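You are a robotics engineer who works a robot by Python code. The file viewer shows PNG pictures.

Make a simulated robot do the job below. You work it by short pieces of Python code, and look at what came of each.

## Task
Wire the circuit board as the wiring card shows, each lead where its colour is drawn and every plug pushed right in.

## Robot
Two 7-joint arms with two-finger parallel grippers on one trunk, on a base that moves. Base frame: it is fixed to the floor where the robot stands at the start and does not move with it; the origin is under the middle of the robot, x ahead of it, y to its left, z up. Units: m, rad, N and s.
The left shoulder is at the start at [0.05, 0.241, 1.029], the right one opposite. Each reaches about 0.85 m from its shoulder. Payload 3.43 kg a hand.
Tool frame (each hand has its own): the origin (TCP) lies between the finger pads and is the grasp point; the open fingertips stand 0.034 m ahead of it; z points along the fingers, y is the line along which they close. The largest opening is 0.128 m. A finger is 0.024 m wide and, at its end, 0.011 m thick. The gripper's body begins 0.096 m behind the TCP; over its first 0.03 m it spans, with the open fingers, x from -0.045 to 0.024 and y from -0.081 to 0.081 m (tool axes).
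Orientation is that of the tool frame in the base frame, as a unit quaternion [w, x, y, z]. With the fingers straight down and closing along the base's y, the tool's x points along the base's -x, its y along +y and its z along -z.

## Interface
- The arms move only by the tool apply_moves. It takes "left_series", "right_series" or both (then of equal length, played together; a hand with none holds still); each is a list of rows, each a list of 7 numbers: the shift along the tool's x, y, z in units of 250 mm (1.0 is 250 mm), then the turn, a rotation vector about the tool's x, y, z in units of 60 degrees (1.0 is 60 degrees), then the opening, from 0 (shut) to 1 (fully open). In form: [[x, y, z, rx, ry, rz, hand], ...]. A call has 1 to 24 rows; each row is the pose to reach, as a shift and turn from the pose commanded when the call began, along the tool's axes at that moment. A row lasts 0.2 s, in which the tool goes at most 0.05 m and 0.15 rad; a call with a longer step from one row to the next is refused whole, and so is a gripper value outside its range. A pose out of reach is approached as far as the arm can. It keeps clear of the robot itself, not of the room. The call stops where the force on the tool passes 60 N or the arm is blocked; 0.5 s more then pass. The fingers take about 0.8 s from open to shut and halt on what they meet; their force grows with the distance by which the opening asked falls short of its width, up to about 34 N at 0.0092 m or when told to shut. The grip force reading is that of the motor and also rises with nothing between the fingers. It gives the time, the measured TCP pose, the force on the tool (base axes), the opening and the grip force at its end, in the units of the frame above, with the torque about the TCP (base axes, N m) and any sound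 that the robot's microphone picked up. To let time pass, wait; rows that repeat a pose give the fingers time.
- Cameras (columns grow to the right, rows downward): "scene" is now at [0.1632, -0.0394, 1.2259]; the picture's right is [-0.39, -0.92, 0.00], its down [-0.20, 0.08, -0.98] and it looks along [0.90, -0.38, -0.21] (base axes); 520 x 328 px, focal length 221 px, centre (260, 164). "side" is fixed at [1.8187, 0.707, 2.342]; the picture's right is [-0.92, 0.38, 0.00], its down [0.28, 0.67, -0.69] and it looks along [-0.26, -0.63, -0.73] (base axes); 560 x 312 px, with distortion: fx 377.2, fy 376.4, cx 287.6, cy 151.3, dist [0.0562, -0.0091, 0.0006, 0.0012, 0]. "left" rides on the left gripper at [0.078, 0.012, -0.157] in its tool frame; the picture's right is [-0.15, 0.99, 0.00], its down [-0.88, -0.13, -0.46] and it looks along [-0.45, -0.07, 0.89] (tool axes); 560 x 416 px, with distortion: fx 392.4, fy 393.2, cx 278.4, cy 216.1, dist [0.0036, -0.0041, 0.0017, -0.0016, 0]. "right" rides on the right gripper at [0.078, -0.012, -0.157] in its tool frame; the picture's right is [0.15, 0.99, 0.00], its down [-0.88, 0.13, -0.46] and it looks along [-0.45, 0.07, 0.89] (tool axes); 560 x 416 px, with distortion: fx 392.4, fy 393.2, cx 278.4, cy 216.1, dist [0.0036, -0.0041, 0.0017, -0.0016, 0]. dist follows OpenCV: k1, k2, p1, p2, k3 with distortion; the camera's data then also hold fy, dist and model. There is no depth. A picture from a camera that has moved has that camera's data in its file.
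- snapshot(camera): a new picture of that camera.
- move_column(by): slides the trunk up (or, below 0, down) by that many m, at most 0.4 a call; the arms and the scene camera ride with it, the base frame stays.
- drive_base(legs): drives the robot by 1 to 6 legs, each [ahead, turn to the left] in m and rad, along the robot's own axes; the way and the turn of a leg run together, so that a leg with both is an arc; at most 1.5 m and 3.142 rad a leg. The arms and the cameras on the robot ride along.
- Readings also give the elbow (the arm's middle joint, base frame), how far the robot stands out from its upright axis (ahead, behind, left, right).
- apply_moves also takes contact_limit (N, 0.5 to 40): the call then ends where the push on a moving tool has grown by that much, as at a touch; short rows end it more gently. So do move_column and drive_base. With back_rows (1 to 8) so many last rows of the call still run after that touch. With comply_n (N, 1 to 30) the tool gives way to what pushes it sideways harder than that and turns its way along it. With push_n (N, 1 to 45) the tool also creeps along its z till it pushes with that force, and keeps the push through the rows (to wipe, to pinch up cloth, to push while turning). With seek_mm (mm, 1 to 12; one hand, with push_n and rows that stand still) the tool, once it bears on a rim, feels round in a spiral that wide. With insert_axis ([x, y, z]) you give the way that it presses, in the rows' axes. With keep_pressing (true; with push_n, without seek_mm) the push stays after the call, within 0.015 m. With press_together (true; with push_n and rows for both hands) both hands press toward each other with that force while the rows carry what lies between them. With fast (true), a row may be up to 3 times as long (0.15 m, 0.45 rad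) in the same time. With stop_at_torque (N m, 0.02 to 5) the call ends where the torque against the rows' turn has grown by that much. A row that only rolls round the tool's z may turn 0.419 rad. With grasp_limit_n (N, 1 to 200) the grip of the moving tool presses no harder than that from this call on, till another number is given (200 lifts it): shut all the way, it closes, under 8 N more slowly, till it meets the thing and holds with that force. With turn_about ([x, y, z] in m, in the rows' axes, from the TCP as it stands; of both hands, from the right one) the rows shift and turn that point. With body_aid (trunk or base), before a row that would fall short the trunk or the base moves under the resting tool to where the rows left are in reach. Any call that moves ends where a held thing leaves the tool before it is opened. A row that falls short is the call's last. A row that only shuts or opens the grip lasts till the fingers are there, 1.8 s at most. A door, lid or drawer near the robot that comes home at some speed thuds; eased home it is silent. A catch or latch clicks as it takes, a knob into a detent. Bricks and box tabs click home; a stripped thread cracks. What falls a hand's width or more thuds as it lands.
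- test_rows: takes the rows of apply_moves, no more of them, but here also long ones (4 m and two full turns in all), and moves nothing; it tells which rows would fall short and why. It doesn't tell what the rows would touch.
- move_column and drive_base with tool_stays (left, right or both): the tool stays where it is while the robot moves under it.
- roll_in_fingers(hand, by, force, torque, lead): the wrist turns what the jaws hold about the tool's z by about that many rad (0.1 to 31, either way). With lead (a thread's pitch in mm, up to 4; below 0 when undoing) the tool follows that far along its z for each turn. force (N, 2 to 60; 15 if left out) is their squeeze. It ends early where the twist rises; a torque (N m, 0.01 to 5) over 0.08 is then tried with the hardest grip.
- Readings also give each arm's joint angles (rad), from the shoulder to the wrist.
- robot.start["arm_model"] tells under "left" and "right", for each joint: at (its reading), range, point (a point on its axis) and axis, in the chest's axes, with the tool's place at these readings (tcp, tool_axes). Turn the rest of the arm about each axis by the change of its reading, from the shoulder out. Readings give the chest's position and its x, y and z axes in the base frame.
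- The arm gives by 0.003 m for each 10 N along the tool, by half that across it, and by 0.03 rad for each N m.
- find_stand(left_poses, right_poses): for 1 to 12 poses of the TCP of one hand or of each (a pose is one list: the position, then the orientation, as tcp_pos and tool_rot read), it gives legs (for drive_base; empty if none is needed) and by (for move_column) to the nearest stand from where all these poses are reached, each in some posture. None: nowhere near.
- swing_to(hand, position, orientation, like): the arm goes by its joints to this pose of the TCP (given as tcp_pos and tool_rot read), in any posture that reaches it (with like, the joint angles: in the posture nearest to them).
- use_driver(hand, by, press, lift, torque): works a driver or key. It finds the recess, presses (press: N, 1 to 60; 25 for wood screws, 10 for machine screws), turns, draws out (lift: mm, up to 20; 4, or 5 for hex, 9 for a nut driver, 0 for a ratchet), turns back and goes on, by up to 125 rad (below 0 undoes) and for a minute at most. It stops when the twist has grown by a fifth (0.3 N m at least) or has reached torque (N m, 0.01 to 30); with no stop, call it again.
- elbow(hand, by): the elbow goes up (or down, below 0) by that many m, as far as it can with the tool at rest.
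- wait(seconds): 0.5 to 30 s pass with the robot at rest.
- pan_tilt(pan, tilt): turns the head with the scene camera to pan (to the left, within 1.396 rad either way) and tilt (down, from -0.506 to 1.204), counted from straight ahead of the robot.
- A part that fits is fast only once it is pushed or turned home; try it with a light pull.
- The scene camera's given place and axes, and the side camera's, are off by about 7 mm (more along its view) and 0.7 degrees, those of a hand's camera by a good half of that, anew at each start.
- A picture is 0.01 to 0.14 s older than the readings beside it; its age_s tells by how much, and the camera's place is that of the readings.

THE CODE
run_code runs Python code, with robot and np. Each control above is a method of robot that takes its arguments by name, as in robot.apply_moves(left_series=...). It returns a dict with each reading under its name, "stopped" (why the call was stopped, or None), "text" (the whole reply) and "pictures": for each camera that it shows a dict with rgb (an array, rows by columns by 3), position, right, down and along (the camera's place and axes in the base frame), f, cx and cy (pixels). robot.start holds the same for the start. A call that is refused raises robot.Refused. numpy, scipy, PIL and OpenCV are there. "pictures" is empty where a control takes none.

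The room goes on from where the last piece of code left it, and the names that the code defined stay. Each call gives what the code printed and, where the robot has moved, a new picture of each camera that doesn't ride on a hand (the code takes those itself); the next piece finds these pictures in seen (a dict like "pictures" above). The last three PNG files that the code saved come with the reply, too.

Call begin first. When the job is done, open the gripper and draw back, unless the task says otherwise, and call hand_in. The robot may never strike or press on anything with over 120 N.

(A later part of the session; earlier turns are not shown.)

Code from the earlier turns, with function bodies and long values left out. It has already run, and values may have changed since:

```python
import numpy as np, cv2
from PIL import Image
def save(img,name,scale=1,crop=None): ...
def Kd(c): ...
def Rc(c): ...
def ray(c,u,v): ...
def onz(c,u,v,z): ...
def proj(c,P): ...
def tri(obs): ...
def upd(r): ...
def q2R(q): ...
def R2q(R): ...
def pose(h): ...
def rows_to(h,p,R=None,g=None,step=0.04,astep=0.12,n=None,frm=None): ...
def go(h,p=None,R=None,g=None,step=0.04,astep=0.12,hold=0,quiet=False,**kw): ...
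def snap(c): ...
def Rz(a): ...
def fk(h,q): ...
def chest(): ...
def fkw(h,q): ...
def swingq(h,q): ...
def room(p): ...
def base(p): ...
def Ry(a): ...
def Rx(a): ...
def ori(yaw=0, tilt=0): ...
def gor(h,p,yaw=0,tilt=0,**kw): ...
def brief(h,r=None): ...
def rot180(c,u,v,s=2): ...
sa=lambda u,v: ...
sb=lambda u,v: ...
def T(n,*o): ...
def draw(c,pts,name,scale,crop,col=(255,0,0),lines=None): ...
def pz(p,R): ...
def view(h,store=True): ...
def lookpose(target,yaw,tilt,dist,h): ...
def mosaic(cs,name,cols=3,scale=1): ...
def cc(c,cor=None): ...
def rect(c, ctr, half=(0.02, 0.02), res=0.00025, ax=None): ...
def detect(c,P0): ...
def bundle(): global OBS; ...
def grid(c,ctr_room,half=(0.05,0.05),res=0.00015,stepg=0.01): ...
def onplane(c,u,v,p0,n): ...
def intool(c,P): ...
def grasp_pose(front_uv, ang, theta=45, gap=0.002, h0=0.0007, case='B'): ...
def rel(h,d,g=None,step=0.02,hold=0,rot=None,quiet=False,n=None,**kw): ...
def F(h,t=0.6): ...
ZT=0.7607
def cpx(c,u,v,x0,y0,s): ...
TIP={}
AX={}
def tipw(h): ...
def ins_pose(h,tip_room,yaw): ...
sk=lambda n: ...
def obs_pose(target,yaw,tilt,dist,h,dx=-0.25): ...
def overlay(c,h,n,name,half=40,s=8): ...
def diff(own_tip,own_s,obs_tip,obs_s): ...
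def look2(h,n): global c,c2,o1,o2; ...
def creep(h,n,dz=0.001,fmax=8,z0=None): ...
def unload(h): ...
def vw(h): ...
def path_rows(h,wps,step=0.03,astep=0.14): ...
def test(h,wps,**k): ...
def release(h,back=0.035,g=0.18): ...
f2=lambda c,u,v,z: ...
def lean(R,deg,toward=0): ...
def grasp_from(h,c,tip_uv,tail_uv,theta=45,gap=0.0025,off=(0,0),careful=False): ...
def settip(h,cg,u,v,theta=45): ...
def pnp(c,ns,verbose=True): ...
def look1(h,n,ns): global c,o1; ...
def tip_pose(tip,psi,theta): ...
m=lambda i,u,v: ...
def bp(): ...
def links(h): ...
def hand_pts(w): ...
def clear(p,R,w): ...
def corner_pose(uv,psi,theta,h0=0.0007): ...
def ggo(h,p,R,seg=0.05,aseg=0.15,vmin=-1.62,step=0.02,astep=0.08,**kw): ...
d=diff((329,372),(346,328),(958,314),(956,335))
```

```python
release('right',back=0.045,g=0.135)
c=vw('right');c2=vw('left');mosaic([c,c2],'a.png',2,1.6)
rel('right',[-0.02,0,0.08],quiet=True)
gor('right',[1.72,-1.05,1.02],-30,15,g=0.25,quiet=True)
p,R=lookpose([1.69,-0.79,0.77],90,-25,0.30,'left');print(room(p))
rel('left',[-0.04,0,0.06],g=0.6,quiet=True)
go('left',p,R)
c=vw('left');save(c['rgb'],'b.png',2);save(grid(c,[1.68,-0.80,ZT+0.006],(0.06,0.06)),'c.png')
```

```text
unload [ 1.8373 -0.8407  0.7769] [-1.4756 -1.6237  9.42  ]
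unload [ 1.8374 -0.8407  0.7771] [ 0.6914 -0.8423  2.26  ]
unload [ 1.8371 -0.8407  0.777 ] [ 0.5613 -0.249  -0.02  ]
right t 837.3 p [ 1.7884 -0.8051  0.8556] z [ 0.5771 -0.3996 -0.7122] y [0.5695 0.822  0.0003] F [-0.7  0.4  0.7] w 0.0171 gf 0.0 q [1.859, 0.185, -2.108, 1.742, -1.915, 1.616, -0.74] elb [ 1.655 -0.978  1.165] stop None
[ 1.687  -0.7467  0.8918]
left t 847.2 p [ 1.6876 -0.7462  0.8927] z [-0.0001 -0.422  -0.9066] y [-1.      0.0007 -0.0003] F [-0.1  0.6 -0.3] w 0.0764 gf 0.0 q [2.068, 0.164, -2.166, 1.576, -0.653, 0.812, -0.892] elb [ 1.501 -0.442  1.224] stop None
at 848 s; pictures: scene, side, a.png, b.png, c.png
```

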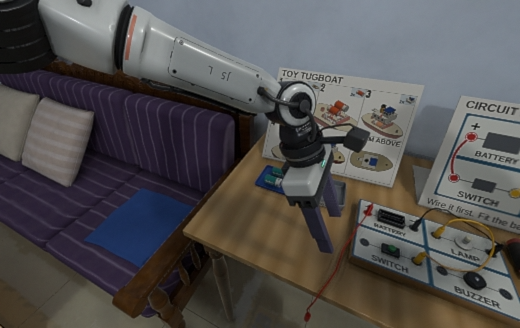

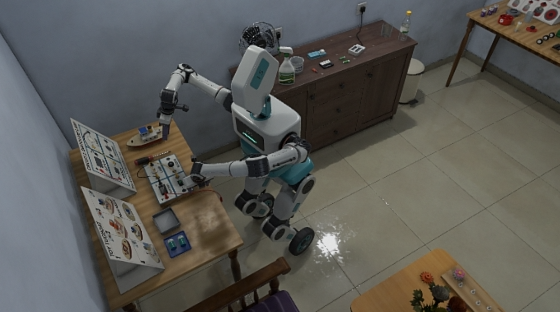

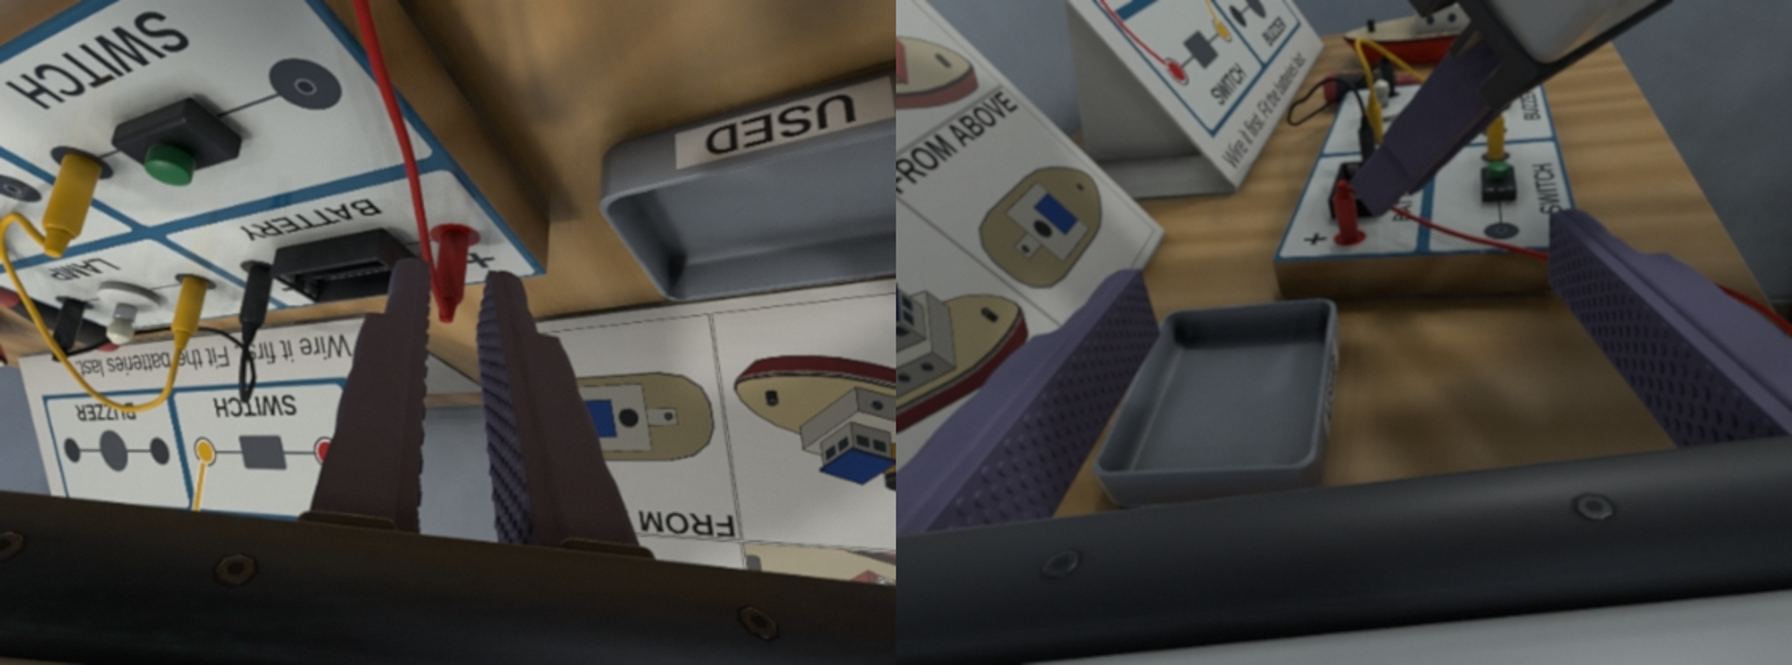

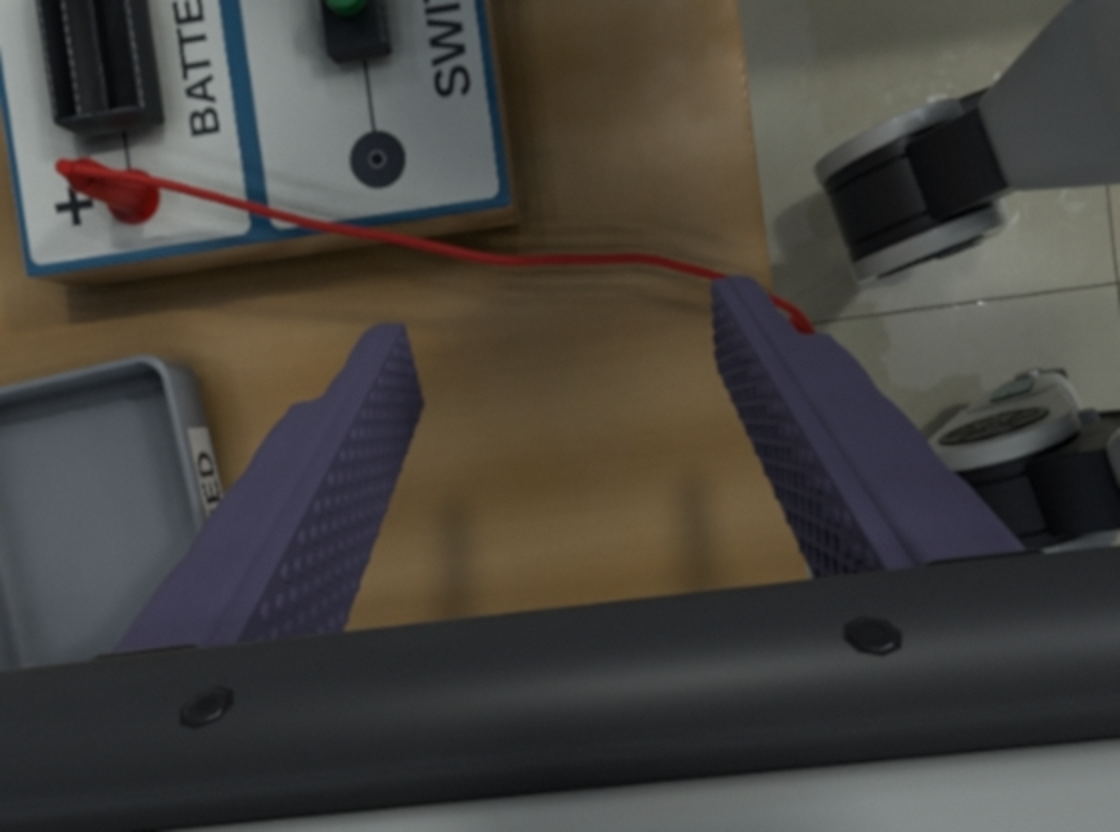

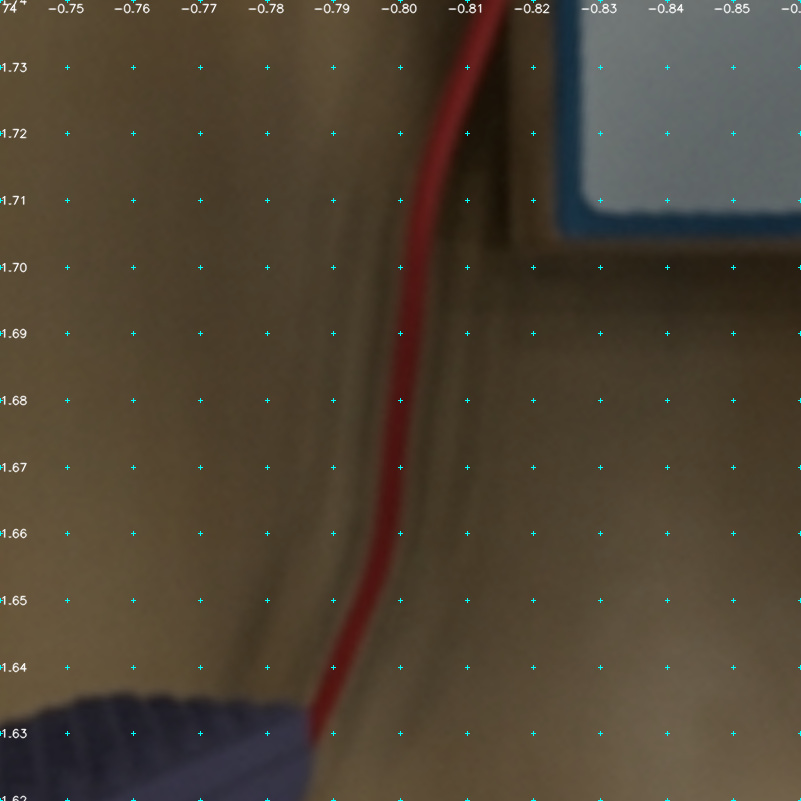

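```python
rel('left',[0,0.05,0.08],quiet=True)
b,hd=bp()
r=upd(robot.drive_base(legs=[[0,float(np.radians(-hd))],[-0.13,0]]));print(r['stopped'],bp())
upd(robot.pan_tilt(pan=0,tilt=0.85))
brief('left');brief('right')
s=snap('scene');save(s['rgb'],'a.png',4,(150,100,370,300))
```

```text
None (array([ 1.1229, -0.7869]), np.float64(0.0))
left t 852.6 p [ 1.5671 -0.8011  0.9713] z [-0.1005 -0.4149 -0.9043] y [-0.9711  0.2387 -0.0016] F [ 0.4 -0.9  0.4] w 0.0764 gf 0.1 q [2.194, 0.318, -2.115, 1.578, -0.592, 1.012, -0.955] elb [ 1.419 -0.464  1.255] stop None
right t 852.6 p [ 1.514  -1.1531  1.0192] z [ 0.1927 -0.1839 -0.9639] y [0.6939 0.7201 0.0013] F [-0.6  0.8 -0.6] w 0.0319 gf 0.0 q [2.344, 1.236, -1.897, 2.068, -1.433, 1.81, -1.599] elb [ 1.261 -1.311  1.167] stop None
at 853 s; pictures: scene, side, a.png
```

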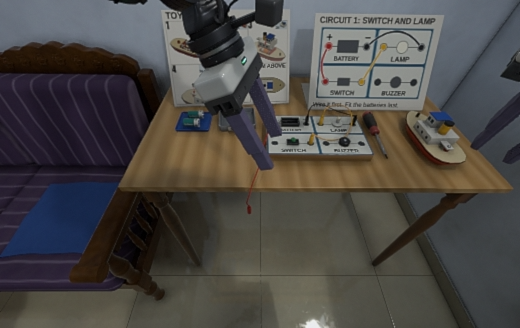

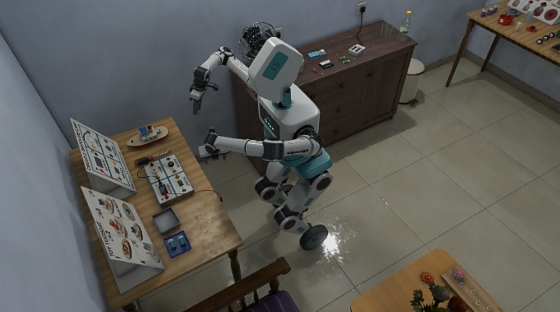

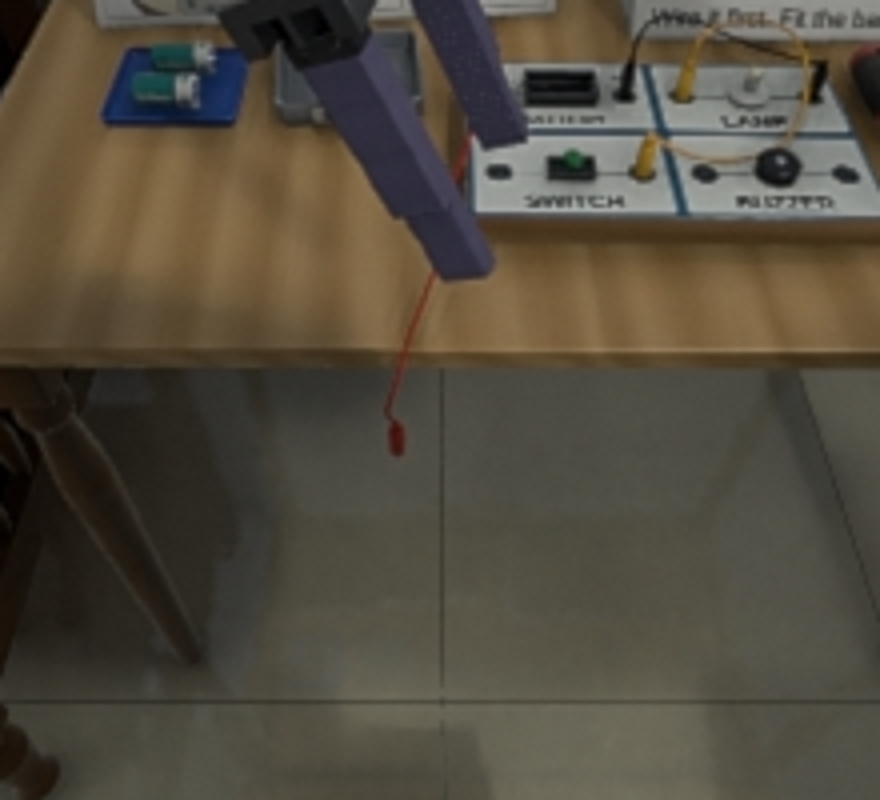

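```python
pl=room(T('plug',(seen['scene'],249,209.5),(seen['side'],222,199)))
r=upd(robot.drive_base(legs=[[-0.04,0]]));print(r['stopped'],bp())
pl=np.array([1.585,-0.768,0.70])
WL=[(base([1.52,-0.75,0.92]),ori(30,10)),(base([1.50,-0.768,0.80]),ori(0,45)),(base([1.49,-0.768,0.745]),ori(0,45))]
ok=test('left',WL+[(base([1.558,-0.768,0.72]),ori(0,45))])
p,R=obs_pose(pl,-105,-70,0.32,'right');print(room(p),room(p-R[:,2]*0.236))
WR=[(base([1.50,-1.05,0.92]),ori(-95,-45)),(p,R)]
ok2=test('right',WR)
if ok:
    for p_,R_ in WL: go('left',p_,R_,g=0.35,step=0.03,quiet=True)
if ok2:
    for p_,R_ in WR: go('right',p_,R_,g=1.0,step=0.03,quiet=True)
brief('left');brief('right')
c=vw('left');c2=vw('right');mosaic([c,c2],'a.png',2,1.6)
```

```text
plug [ 1.5886 -0.7614  0.6841] [0.0071, 0.0071]
None (array([ 1.0802, -0.787 ]), np.float64(-0.11459155902616475))
9 every row is in reach
[ 1.5473 -0.9057  0.7539] [ 1.4899 -1.12    0.8346]
8 every row is in reach
right t 864.7 p [ 1.5441 -0.9279  0.7808] z [ 0.2514  0.8919 -0.3759] y [ 0.9659 -0.2558  0.0391] F [-0.   0.6  0.6] w 0.1278 gf 0.1 q [1.166, 1.086, -1.766, 1.703, -0.187, 0.536, -1.979] elb [ 1.278 -1.292  1.021] stop stopped in row 8 (right hand): the force on the tool passed its limit at 79 N (the readings are from after the stop); the commanded pose is now the measured one
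   > stops so far: 1, the hardest at 79 N
   > stopped in row 8 (right hand): the force on the tool passed its limit at 79 N (the readings are from after the stop); the commanded pose is now the measured one
left t 864.7 p [ 1.4909 -0.7689  0.7442] z [ 0.7075  0.0016 -0.7067] y [0.0028 1.     0.005 ] F [-0.1  0.1  0.3] w 0.0445 gf 0.1 q [1.792, -0.154, -2.405, 2.079, -2.436, 1.328, -0.555] elb [ 1.43  -0.606  1.144] stop None
right t 864.7 p [ 1.5441 -0.9279  0.7808] z [ 0.2514  0.8919 -0.3759] y [ 0.9659 -0.2558  0.0391] F [-0.   0.6  0.6] w 0.1278 gf 0.1 q [1.166, 1.086, -1.766, 1.703, -0.187, 0.536, -1.979] elb [ 1.278 -1.292  1.021] stop None
at 866 s; hardest force stop 79 N; pictures: scene, side, a.png
```

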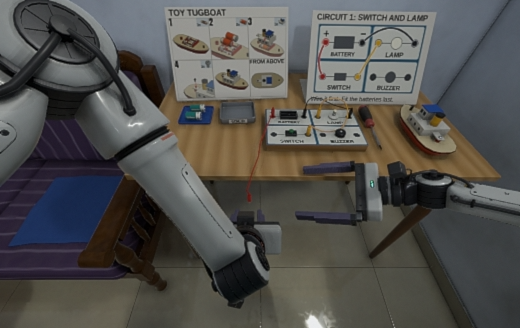

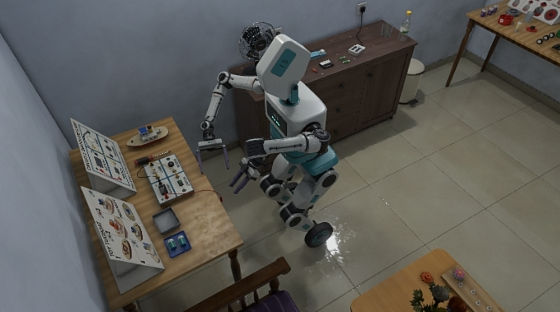

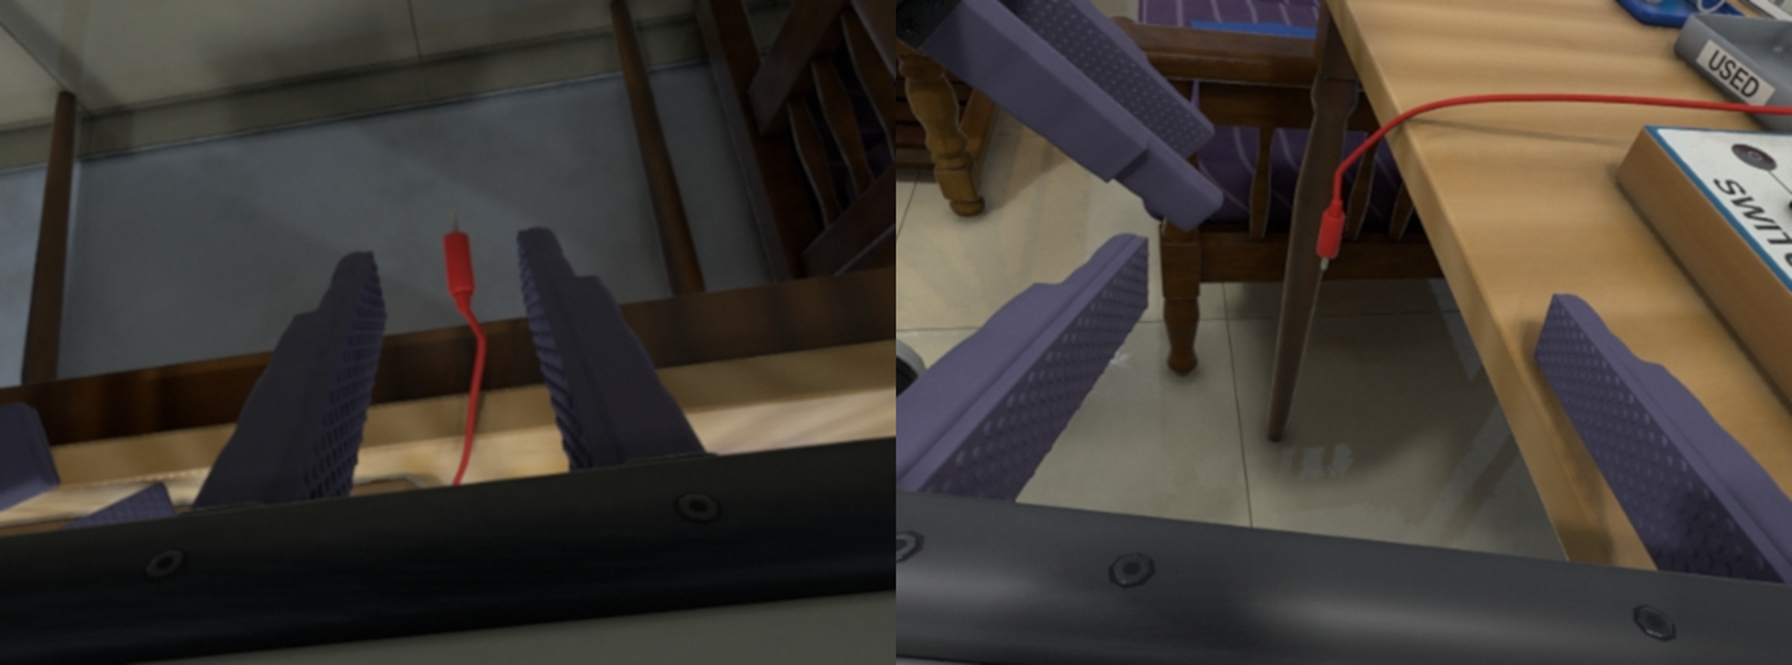

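```python
rel('right',[-0.025,0,0.008],step=0.008)
upd(robot.wait(seconds=2))
def two(name='a.png'):
    global c,c2,oa,ob
    c=vw('left');c2=vw('right');out=[];os_=[]
    for x in (c,c2):
        uv=proj(x,base(PL))[0];x0,y0=int(uv[0])-45,int(uv[1])-45;os_.append((x0,y0,7))
        out.append(np.array(Image.fromarray(x['rgb']).crop((x0,y0,x0+90,y0+90)).resize((630,630),Image.BICUBIC)))
    oa,ob=os_;im=np.hstack(out).astype(float);im[:,:630]=np.clip(im[:,:630]*1.8,0,255);return im
m=lambda i,u,v:([c,c2][i],(u-i*896+.5)/1.6-.5,(v+.5)/1.6-.5)
PL=room(T('body',m(0,458,262),m(1,1330,232)))
i1=two();upd(robot.wait(seconds=0.7));i2=two()
save(np.vstack([i1,i2]),'a.png')
```

```text
right t 866.9 p [ 1.5199 -0.9279  0.7891] z [ 0.2402  0.8939 -0.3785] y [ 0.9684 -0.2478  0.0295] F [ 0.5 -0.7 -0.5] w 0.128 gf 0.0 q [1.171, 1.148, -1.78, 1.805, -0.216, 0.506, -1.958] elb [ 1.263 -1.304  1.028] stop None
   > stops so far: 1, the hardest at 79 N
body [ 1.5862 -0.7679  0.6838] [0.0011, 0.0011]
at 872 s; pictures: scene, side, a.png
```

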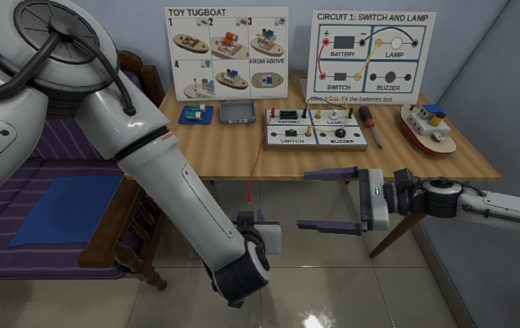

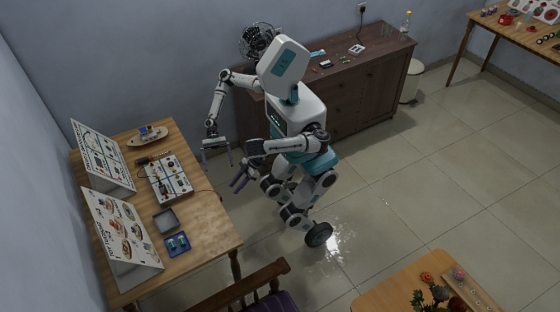

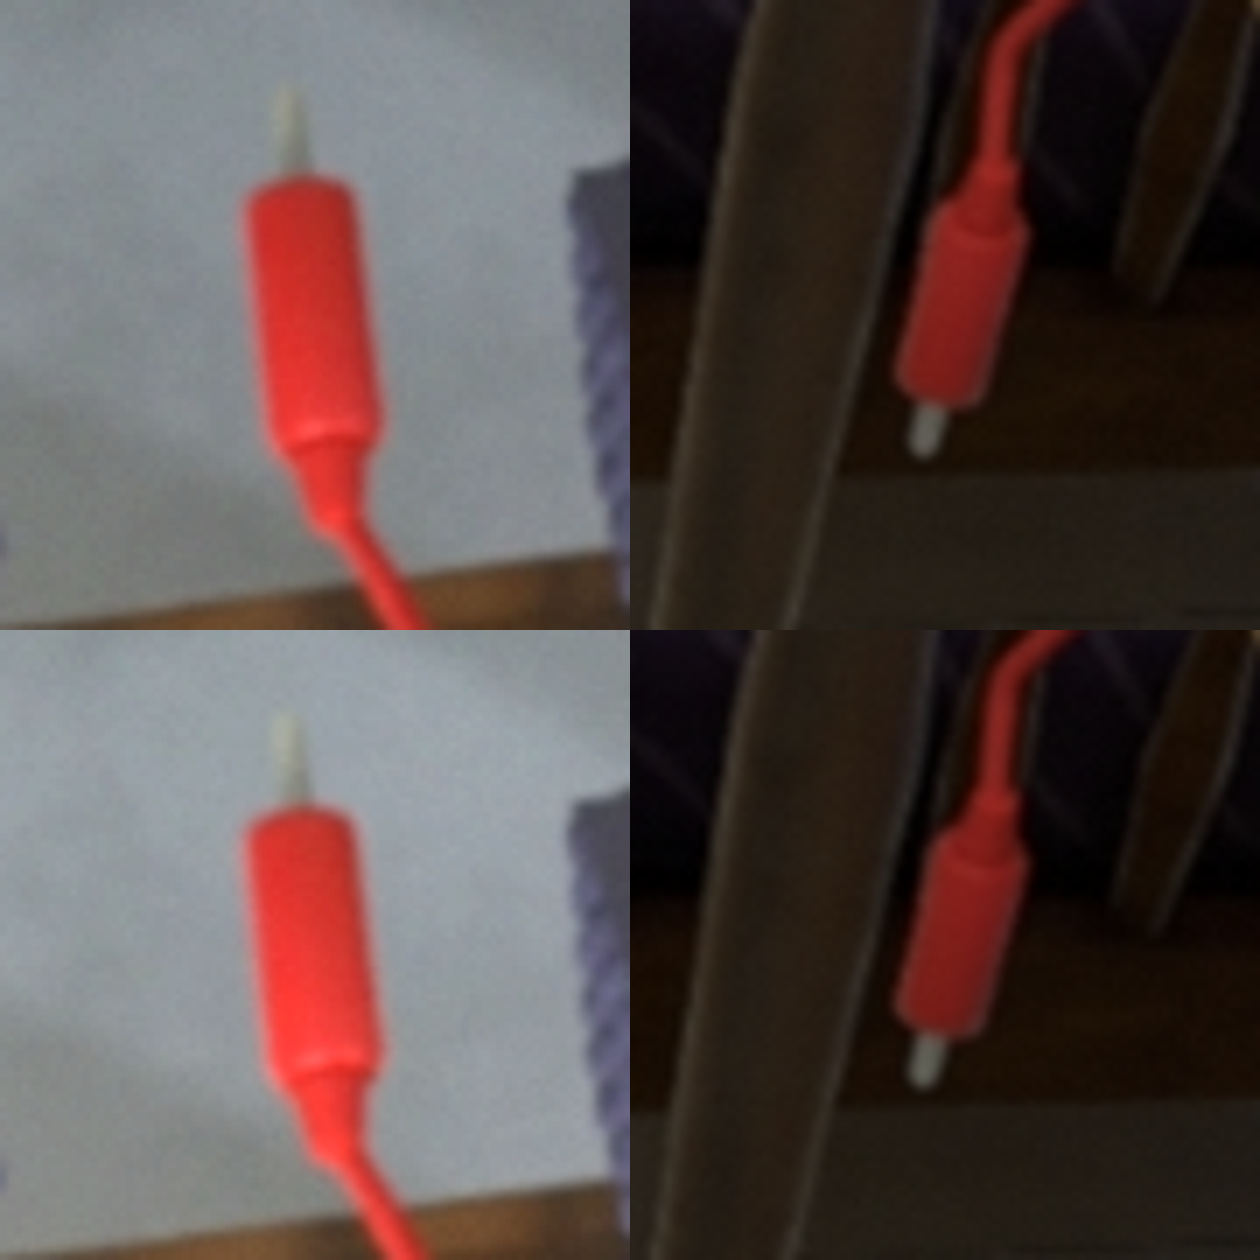

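```python
def t2(n,a,b): return room(T(n,cpx(c,a[0],a[1]%630,*oa),cpx(c2,b[0]-630,b[1]%630,*ob)))
tp_=t2('tip',(287,712),(922,1088));tl_=t2('tail',(337,1150),(997,800))
ax=tp_-tl_;print(np.linalg.norm(ax),ax/np.linalg.norm(ax))
TIP['left']=np.array([0.7071*(0.0485-0.025),0,0.7071*(0.0485+0.025)]);AX['left']=np.array([0.7071,0,0.7071])
d=tp_-room(c['tp']+c['tR']@TIP['left']);print(d)
r=rel('left',d+[-0.02,0,0],step=0.008,contact_limit=4)
save(two(),'a.png')
```

```text
tip [ 1.5872 -0.7678  0.6569] [0.0011, 0.0011]
tail [ 1.5867 -0.7677  0.7069] [0.0015, 0.0015]
0.050042272759049655 [ 0.0104 -0.0027 -0.9999]
[ 0.0709  0.001  -0.04  ]
left t 874.7 p [ 1.5428 -0.7667  0.7051] z [ 0.7063  0.0036 -0.7079] y [0.002 1.    0.007] F [-0.6 -0.7  0.3] w 0.0445 gf 0.1 q [1.635, -0.072, -2.435, 1.854, -2.55, 1.23, -0.7] elb [ 1.442 -0.582  1.1  ] stop None
   > stops so far: 1, the hardest at 79 N
at 876 s; pictures: scene, side, a.png
```

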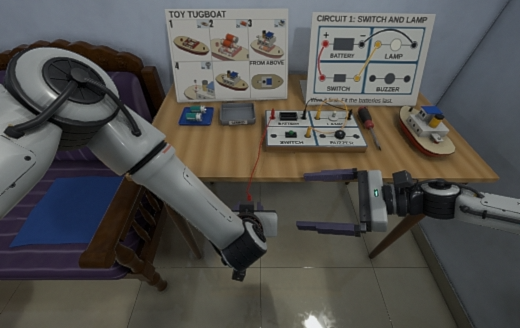

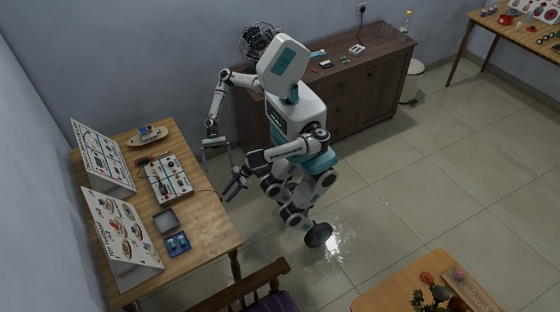

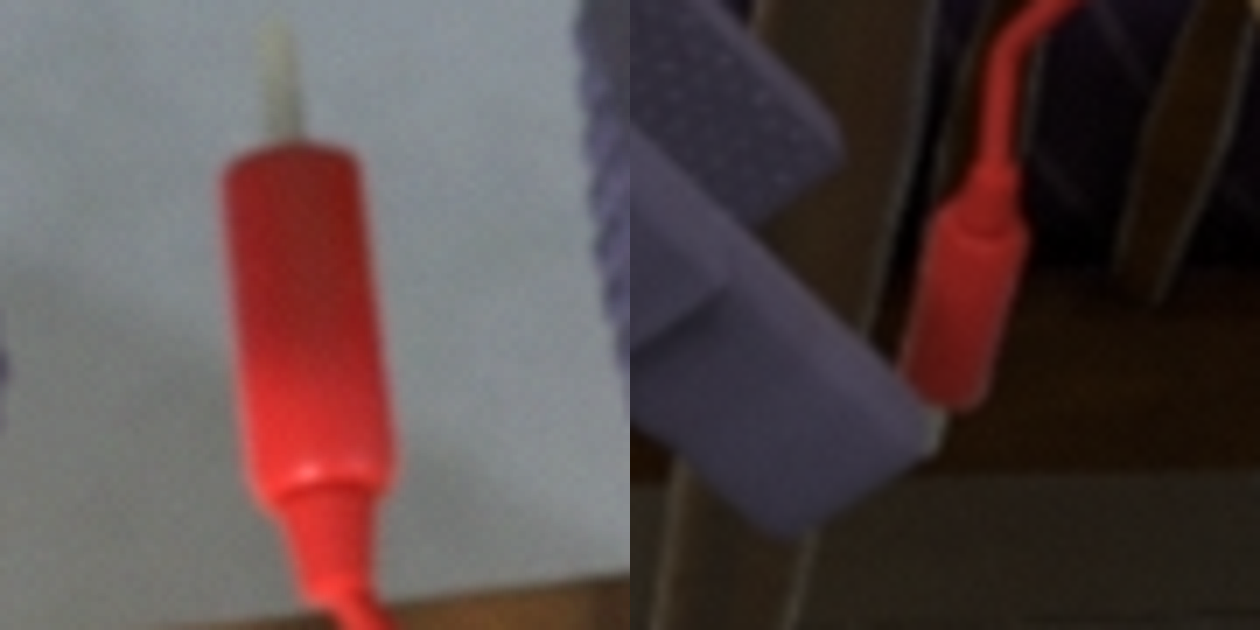

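```python
tp_=t2('tip',(275,18),(922,458));tl_=t2('tail',(336,592),(997,170))
d=tp_-room(c['tp']+c['tR']@TIP['left']);print(d)
# cross-check: where the right camera sees the far finger's upper corner against where the left pose puts it
print((proj(c2,c['tp']+c['tR']@np.array([-0.0115,0.02225,0.0335]))[0]-ob[:2]+.5)*7+[630,0],'seen (843,160)')
r=rel('left',d,step=0.005,contact_limit=4)
i1=two()
for g in (0.22,0.15,0.11): rel('left',[0,0,0],g=g,hold=1,quiet=True)
r=rel('left',[0,0,0],g=0,hold=1)
i2=two();save(np.vstack([i1,i2]),'a.png')
```

```text
tip [ 1.587  -0.7681  0.6576] [0.0011, 0.0011]
tail [ 1.5865 -0.7681  0.7075] [0.0016, 0.0016]
[ 0.0188 -0.0001  0.0003]
[847.2407 176.8937] seen (843,160)
left t 877.0 p [ 1.5611 -0.7666  0.7065] z [ 0.7074 -0.001  -0.7068] y [0.0054 1.     0.0039] F [ 0.  -0.5  0. ] w 0.0445 gf 0.1 q [1.621, -0.051, -2.424, 1.798, -2.555, 1.189, -0.75] elb [ 1.438 -0.578  1.097] stop None
   > stops so far: 1, the hardest at 79 N
left t 881.9 p [ 1.5611 -0.7663  0.7068] z [ 0.7074 -0.001  -0.7068] y [0.0054 1.     0.0039] F [ 0.9 -0.   0.1] w 0.0104 gf 33.5 q [1.621, -0.049, -2.424, 1.798, -2.555, 1.19, -0.749] elb [ 1.439 -0.574  1.101] stop None
   > stops so far: 1, the hardest at 79 N
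at 883 s; pictures: scene, side, a.png
```

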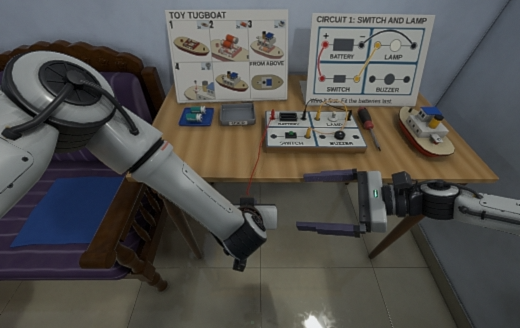

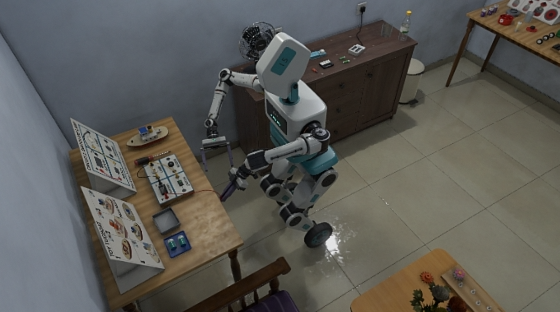

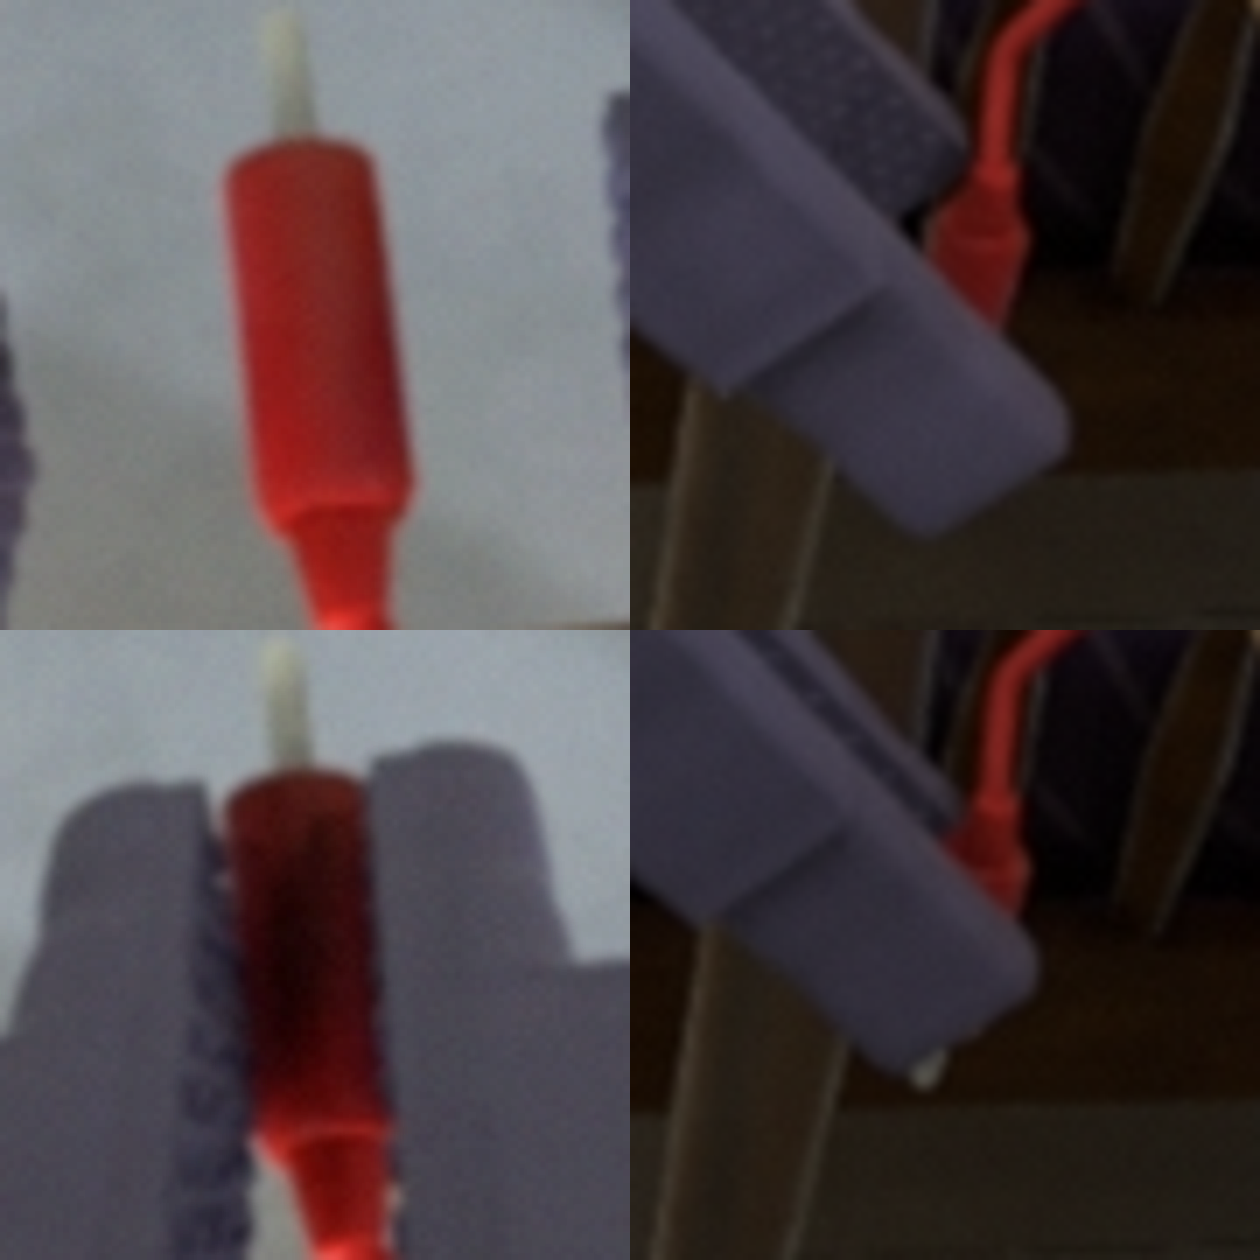

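```python
tp_=t2('tip',(283,637),(926,1090));t=intool(c,base(tp_));print('tip tool',t,'px',cpx(c,283,7,*oa)[1:]);TIP['left']=t
rel('right',[-0.03,-0.10,0.18],step=0.02,quiet=True)
r=rel('left',[0,0.01,0.19],step=0.01)
r=upd(robot.drive_base(legs=[[0.08,0]]));print(r['stopped'],bp());brief('left')
c=vw('left');save(c['rgb'],'a.png',1.5)
pe,Re=ins_pose('left',sk('SL')+[0,0,0.05],-10)
test('left',[(pe,Re),(pe-[0,0,0.07],Re)])
```

```text
tip [ 1.5878 -0.7679  0.6575] [0.0007, 0.0007]
tip tool [ 0.0157 -0.0001  0.0536] px (277.0, 131.57142857142858)
left t 889.9 p [ 1.5604 -0.757   0.8953] z [ 0.7074 -0.001  -0.7068] y [0.0054 1.     0.0039] F [-0.   0.6  0.1] w 0.0104 gf 34.8 q [2.087, 0.154, -2.159, 2.098, -2.152, 1.204, -1.011] elb [ 1.406 -0.518  1.242] stop None
   > stops so far: 1, the hardest at 79 N
None (array([ 1.1561, -0.7866]), np.float64(-0.05729577951308237))
left t 891.2 p [ 1.6402 -0.7583  0.8953] z [ 0.7062  0.0009 -0.708 ] y [0.0046 1.     0.0059] F [ 0.3 -0.  -0.7] w 0.0103 gf 33.9 q [2.086, 0.154, -2.159, 2.098, -2.154, 1.204, -1.009] elb [ 1.485 -0.518  1.245] stop None
3 every row is in reach
at 892 s; pictures: scene, side, a.png
```

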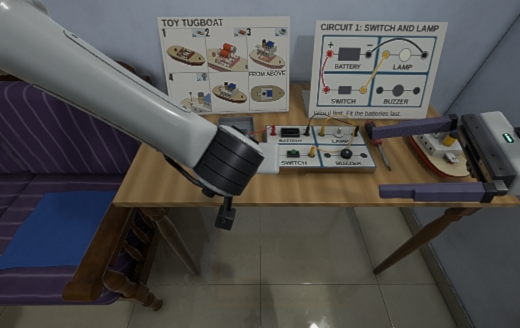

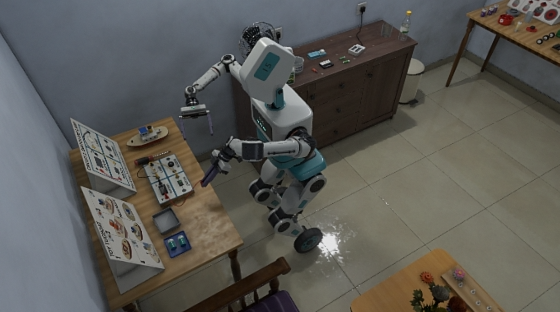

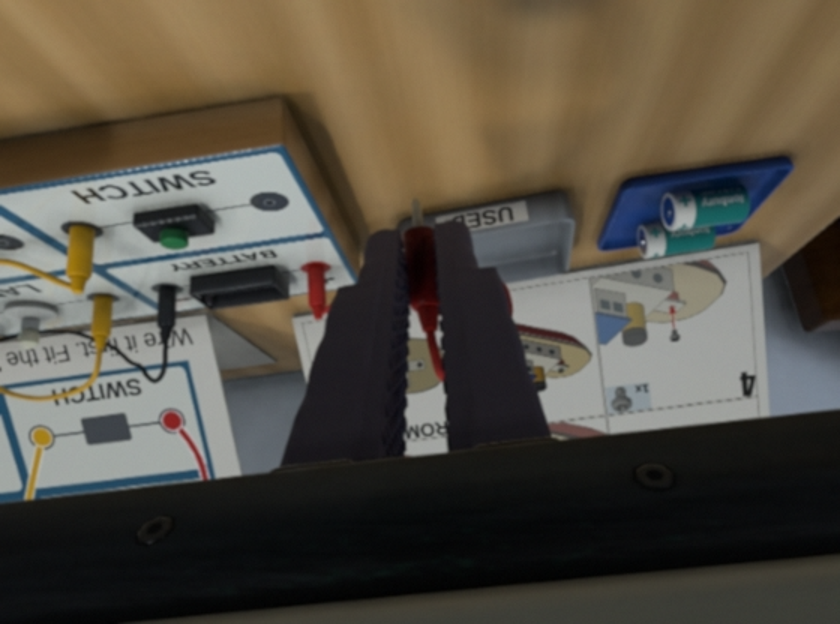

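```python
go('left',pe,Re,step=0.01,astep=0.05,quiet=True)
pe,Re=ins_pose('left',sk('SL')+[0,0,0.014],-10)
go('left',pe,Re,step=0.006)
p,R=obs_pose(sk('SL')+[0,0,0.01],-108,-66,0.37,'right')
H=np.array([room(p+R@q) for q in hand_pts(0.128)]);print('right hand box',H.min(0),H.max(0),'lowest',H[H[:,2].argmin()])
pl_,Rl_=pose('left');HL=np.array([room(pl_+Rl_@q) for q in hand_pts(0.012)]);print('left hand box',HL.min(0),HL.max(0))
if H[:,2].min()>0.855 and H[:,0].max()<1.80 and test('right',[(p+[0,0,0.05],R),(p,R)]):
    go('right',p+[0,0,0.05],R,step=0.02,quiet=True);go('right',p,R,step=0.005,contact_limit=4)
look2('left','SL');save(c2['rgb'],'b.png',1.5)
```

```text
left t 896.2 p [ 1.719  -0.8365  0.8514] z [ 0.6985 -0.1233 -0.7049] y [0.1747 0.9846 0.0009] F [ 0.6 -0.3 -0.4] w 0.0103 gf 34.1 q [1.897, 0.007, -2.187, 1.676, -2.217, 0.965, -1.269] elb [ 1.511 -0.561  1.184] stop None
   > stops so far: 1, the hardest at 79 N
right hand box [ 1.5667 -1.1737  0.869 ] [ 1.7728 -0.9518  1.0761] lowest [ 1.6242 -0.9611  0.869 ]
left hand box [ 1.4995 -0.91    0.8189] [ 1.7543 -0.7365  0.9821]
3 every row is in reach
right t 901.2 p [ 1.6878 -1.01    0.8942] z [ 0.2809  0.867  -0.4117] y [ 0.9508 -0.3098 -0.0037] F [-0.5 -0.2  0.6] w 0.128 gf 0.0 q [1.379, 1.168, -1.655, 1.55, -0.408, 0.827, -1.536] elb [ 1.345 -1.305  1.067] stop None
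   > stops so far: 1, the hardest at 79 N
own origin 238 78 tip px (335, 412) socket px (317, 245)
obs origin 241 92 tip px (334, 283) socket px (324, 375)
at 902 s; pictures: scene, side, a.png, b.png
```

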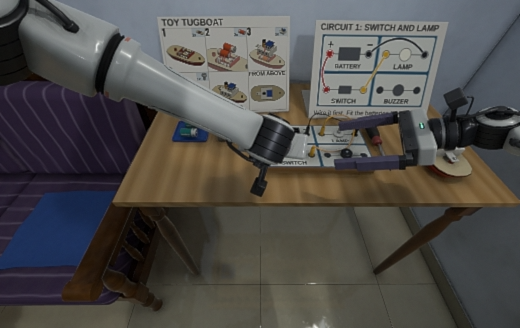

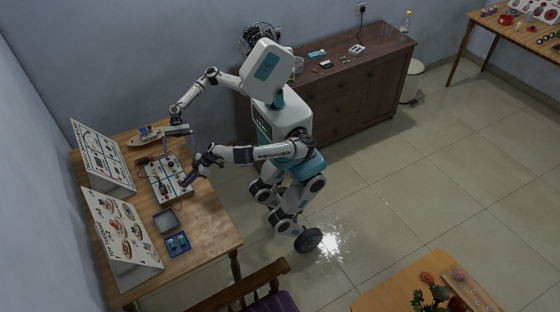

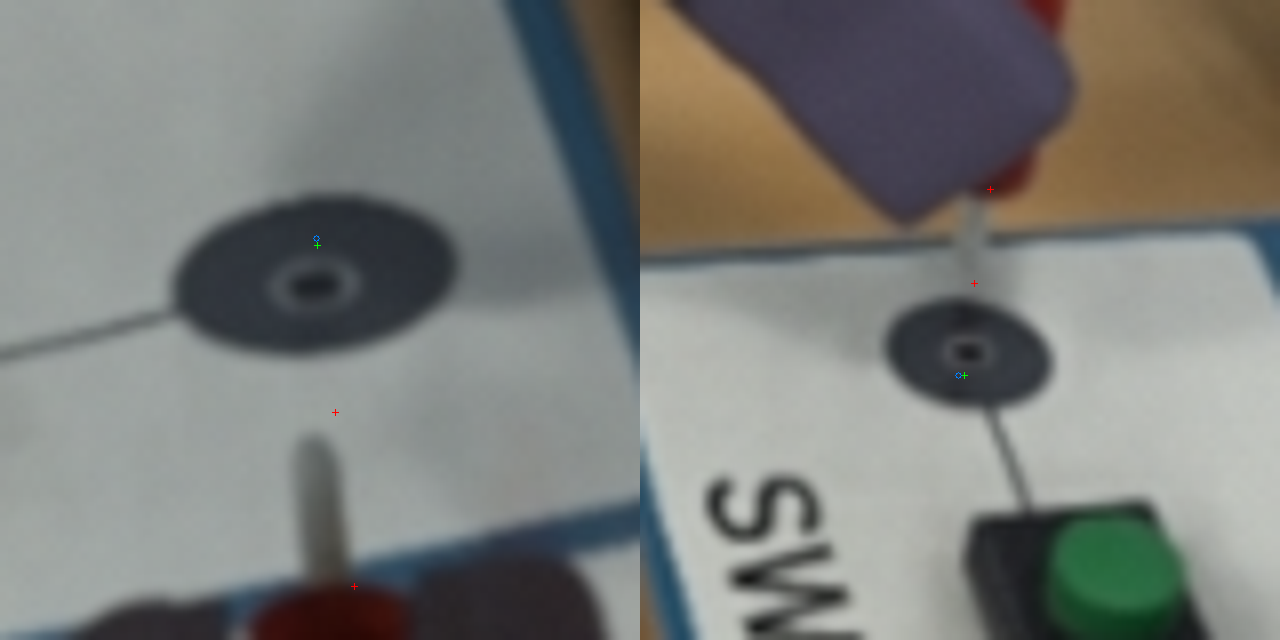

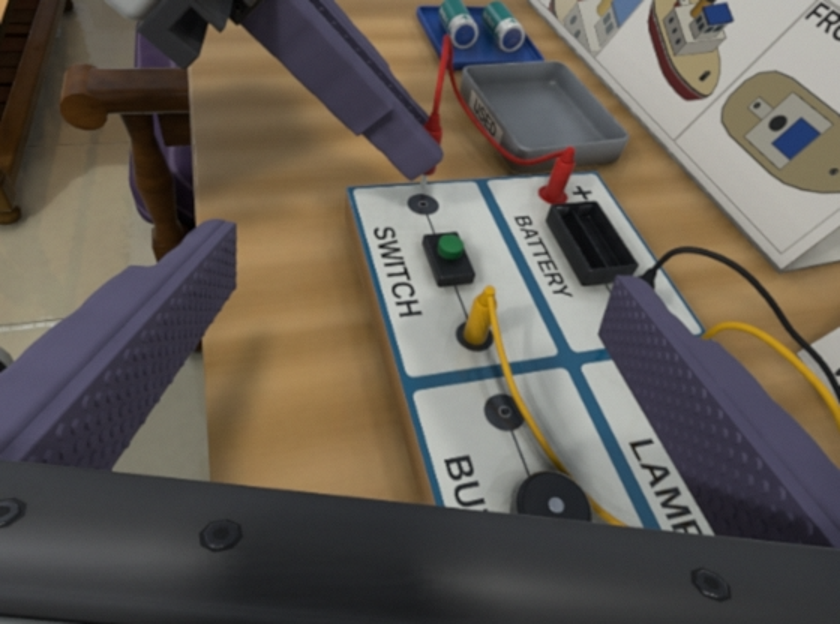

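```python
d=diff((314,434),(314,285),(966,266),(969,352))
r=rel('left',[d[0],d[1],d[2]+0.003],step=0.003,hold=1)
look2('left','SL')
```

```text
tip [ 1.7439 -0.8422  0.8053] [0.0004, 0.0004] socket [ 1.7463 -0.8417  0.7925] [0.0003, 0.0003] socket-tip [ 0.0024  0.0005 -0.0128]
left t 903.4 p [ 1.7223 -0.8355  0.8425] z [ 0.6985 -0.1233 -0.7049] y [0.1747 0.9846 0.0009] F [ 0.7  0.1 -0.1] w 0.0103 gf 33.8 q [1.876, 0.003, -2.197, 1.66, -2.236, 0.956, -1.262] elb [ 1.509 -0.56   1.178] stop None
   > stops so far: 1, the hardest at 79 N
own origin 235 90 tip px (343, 362) socket px (312, 290)
obs origin 242 96 tip px (339, 305) socket px (316, 343)
at 904 s; pictures: scene, side, a.png
```

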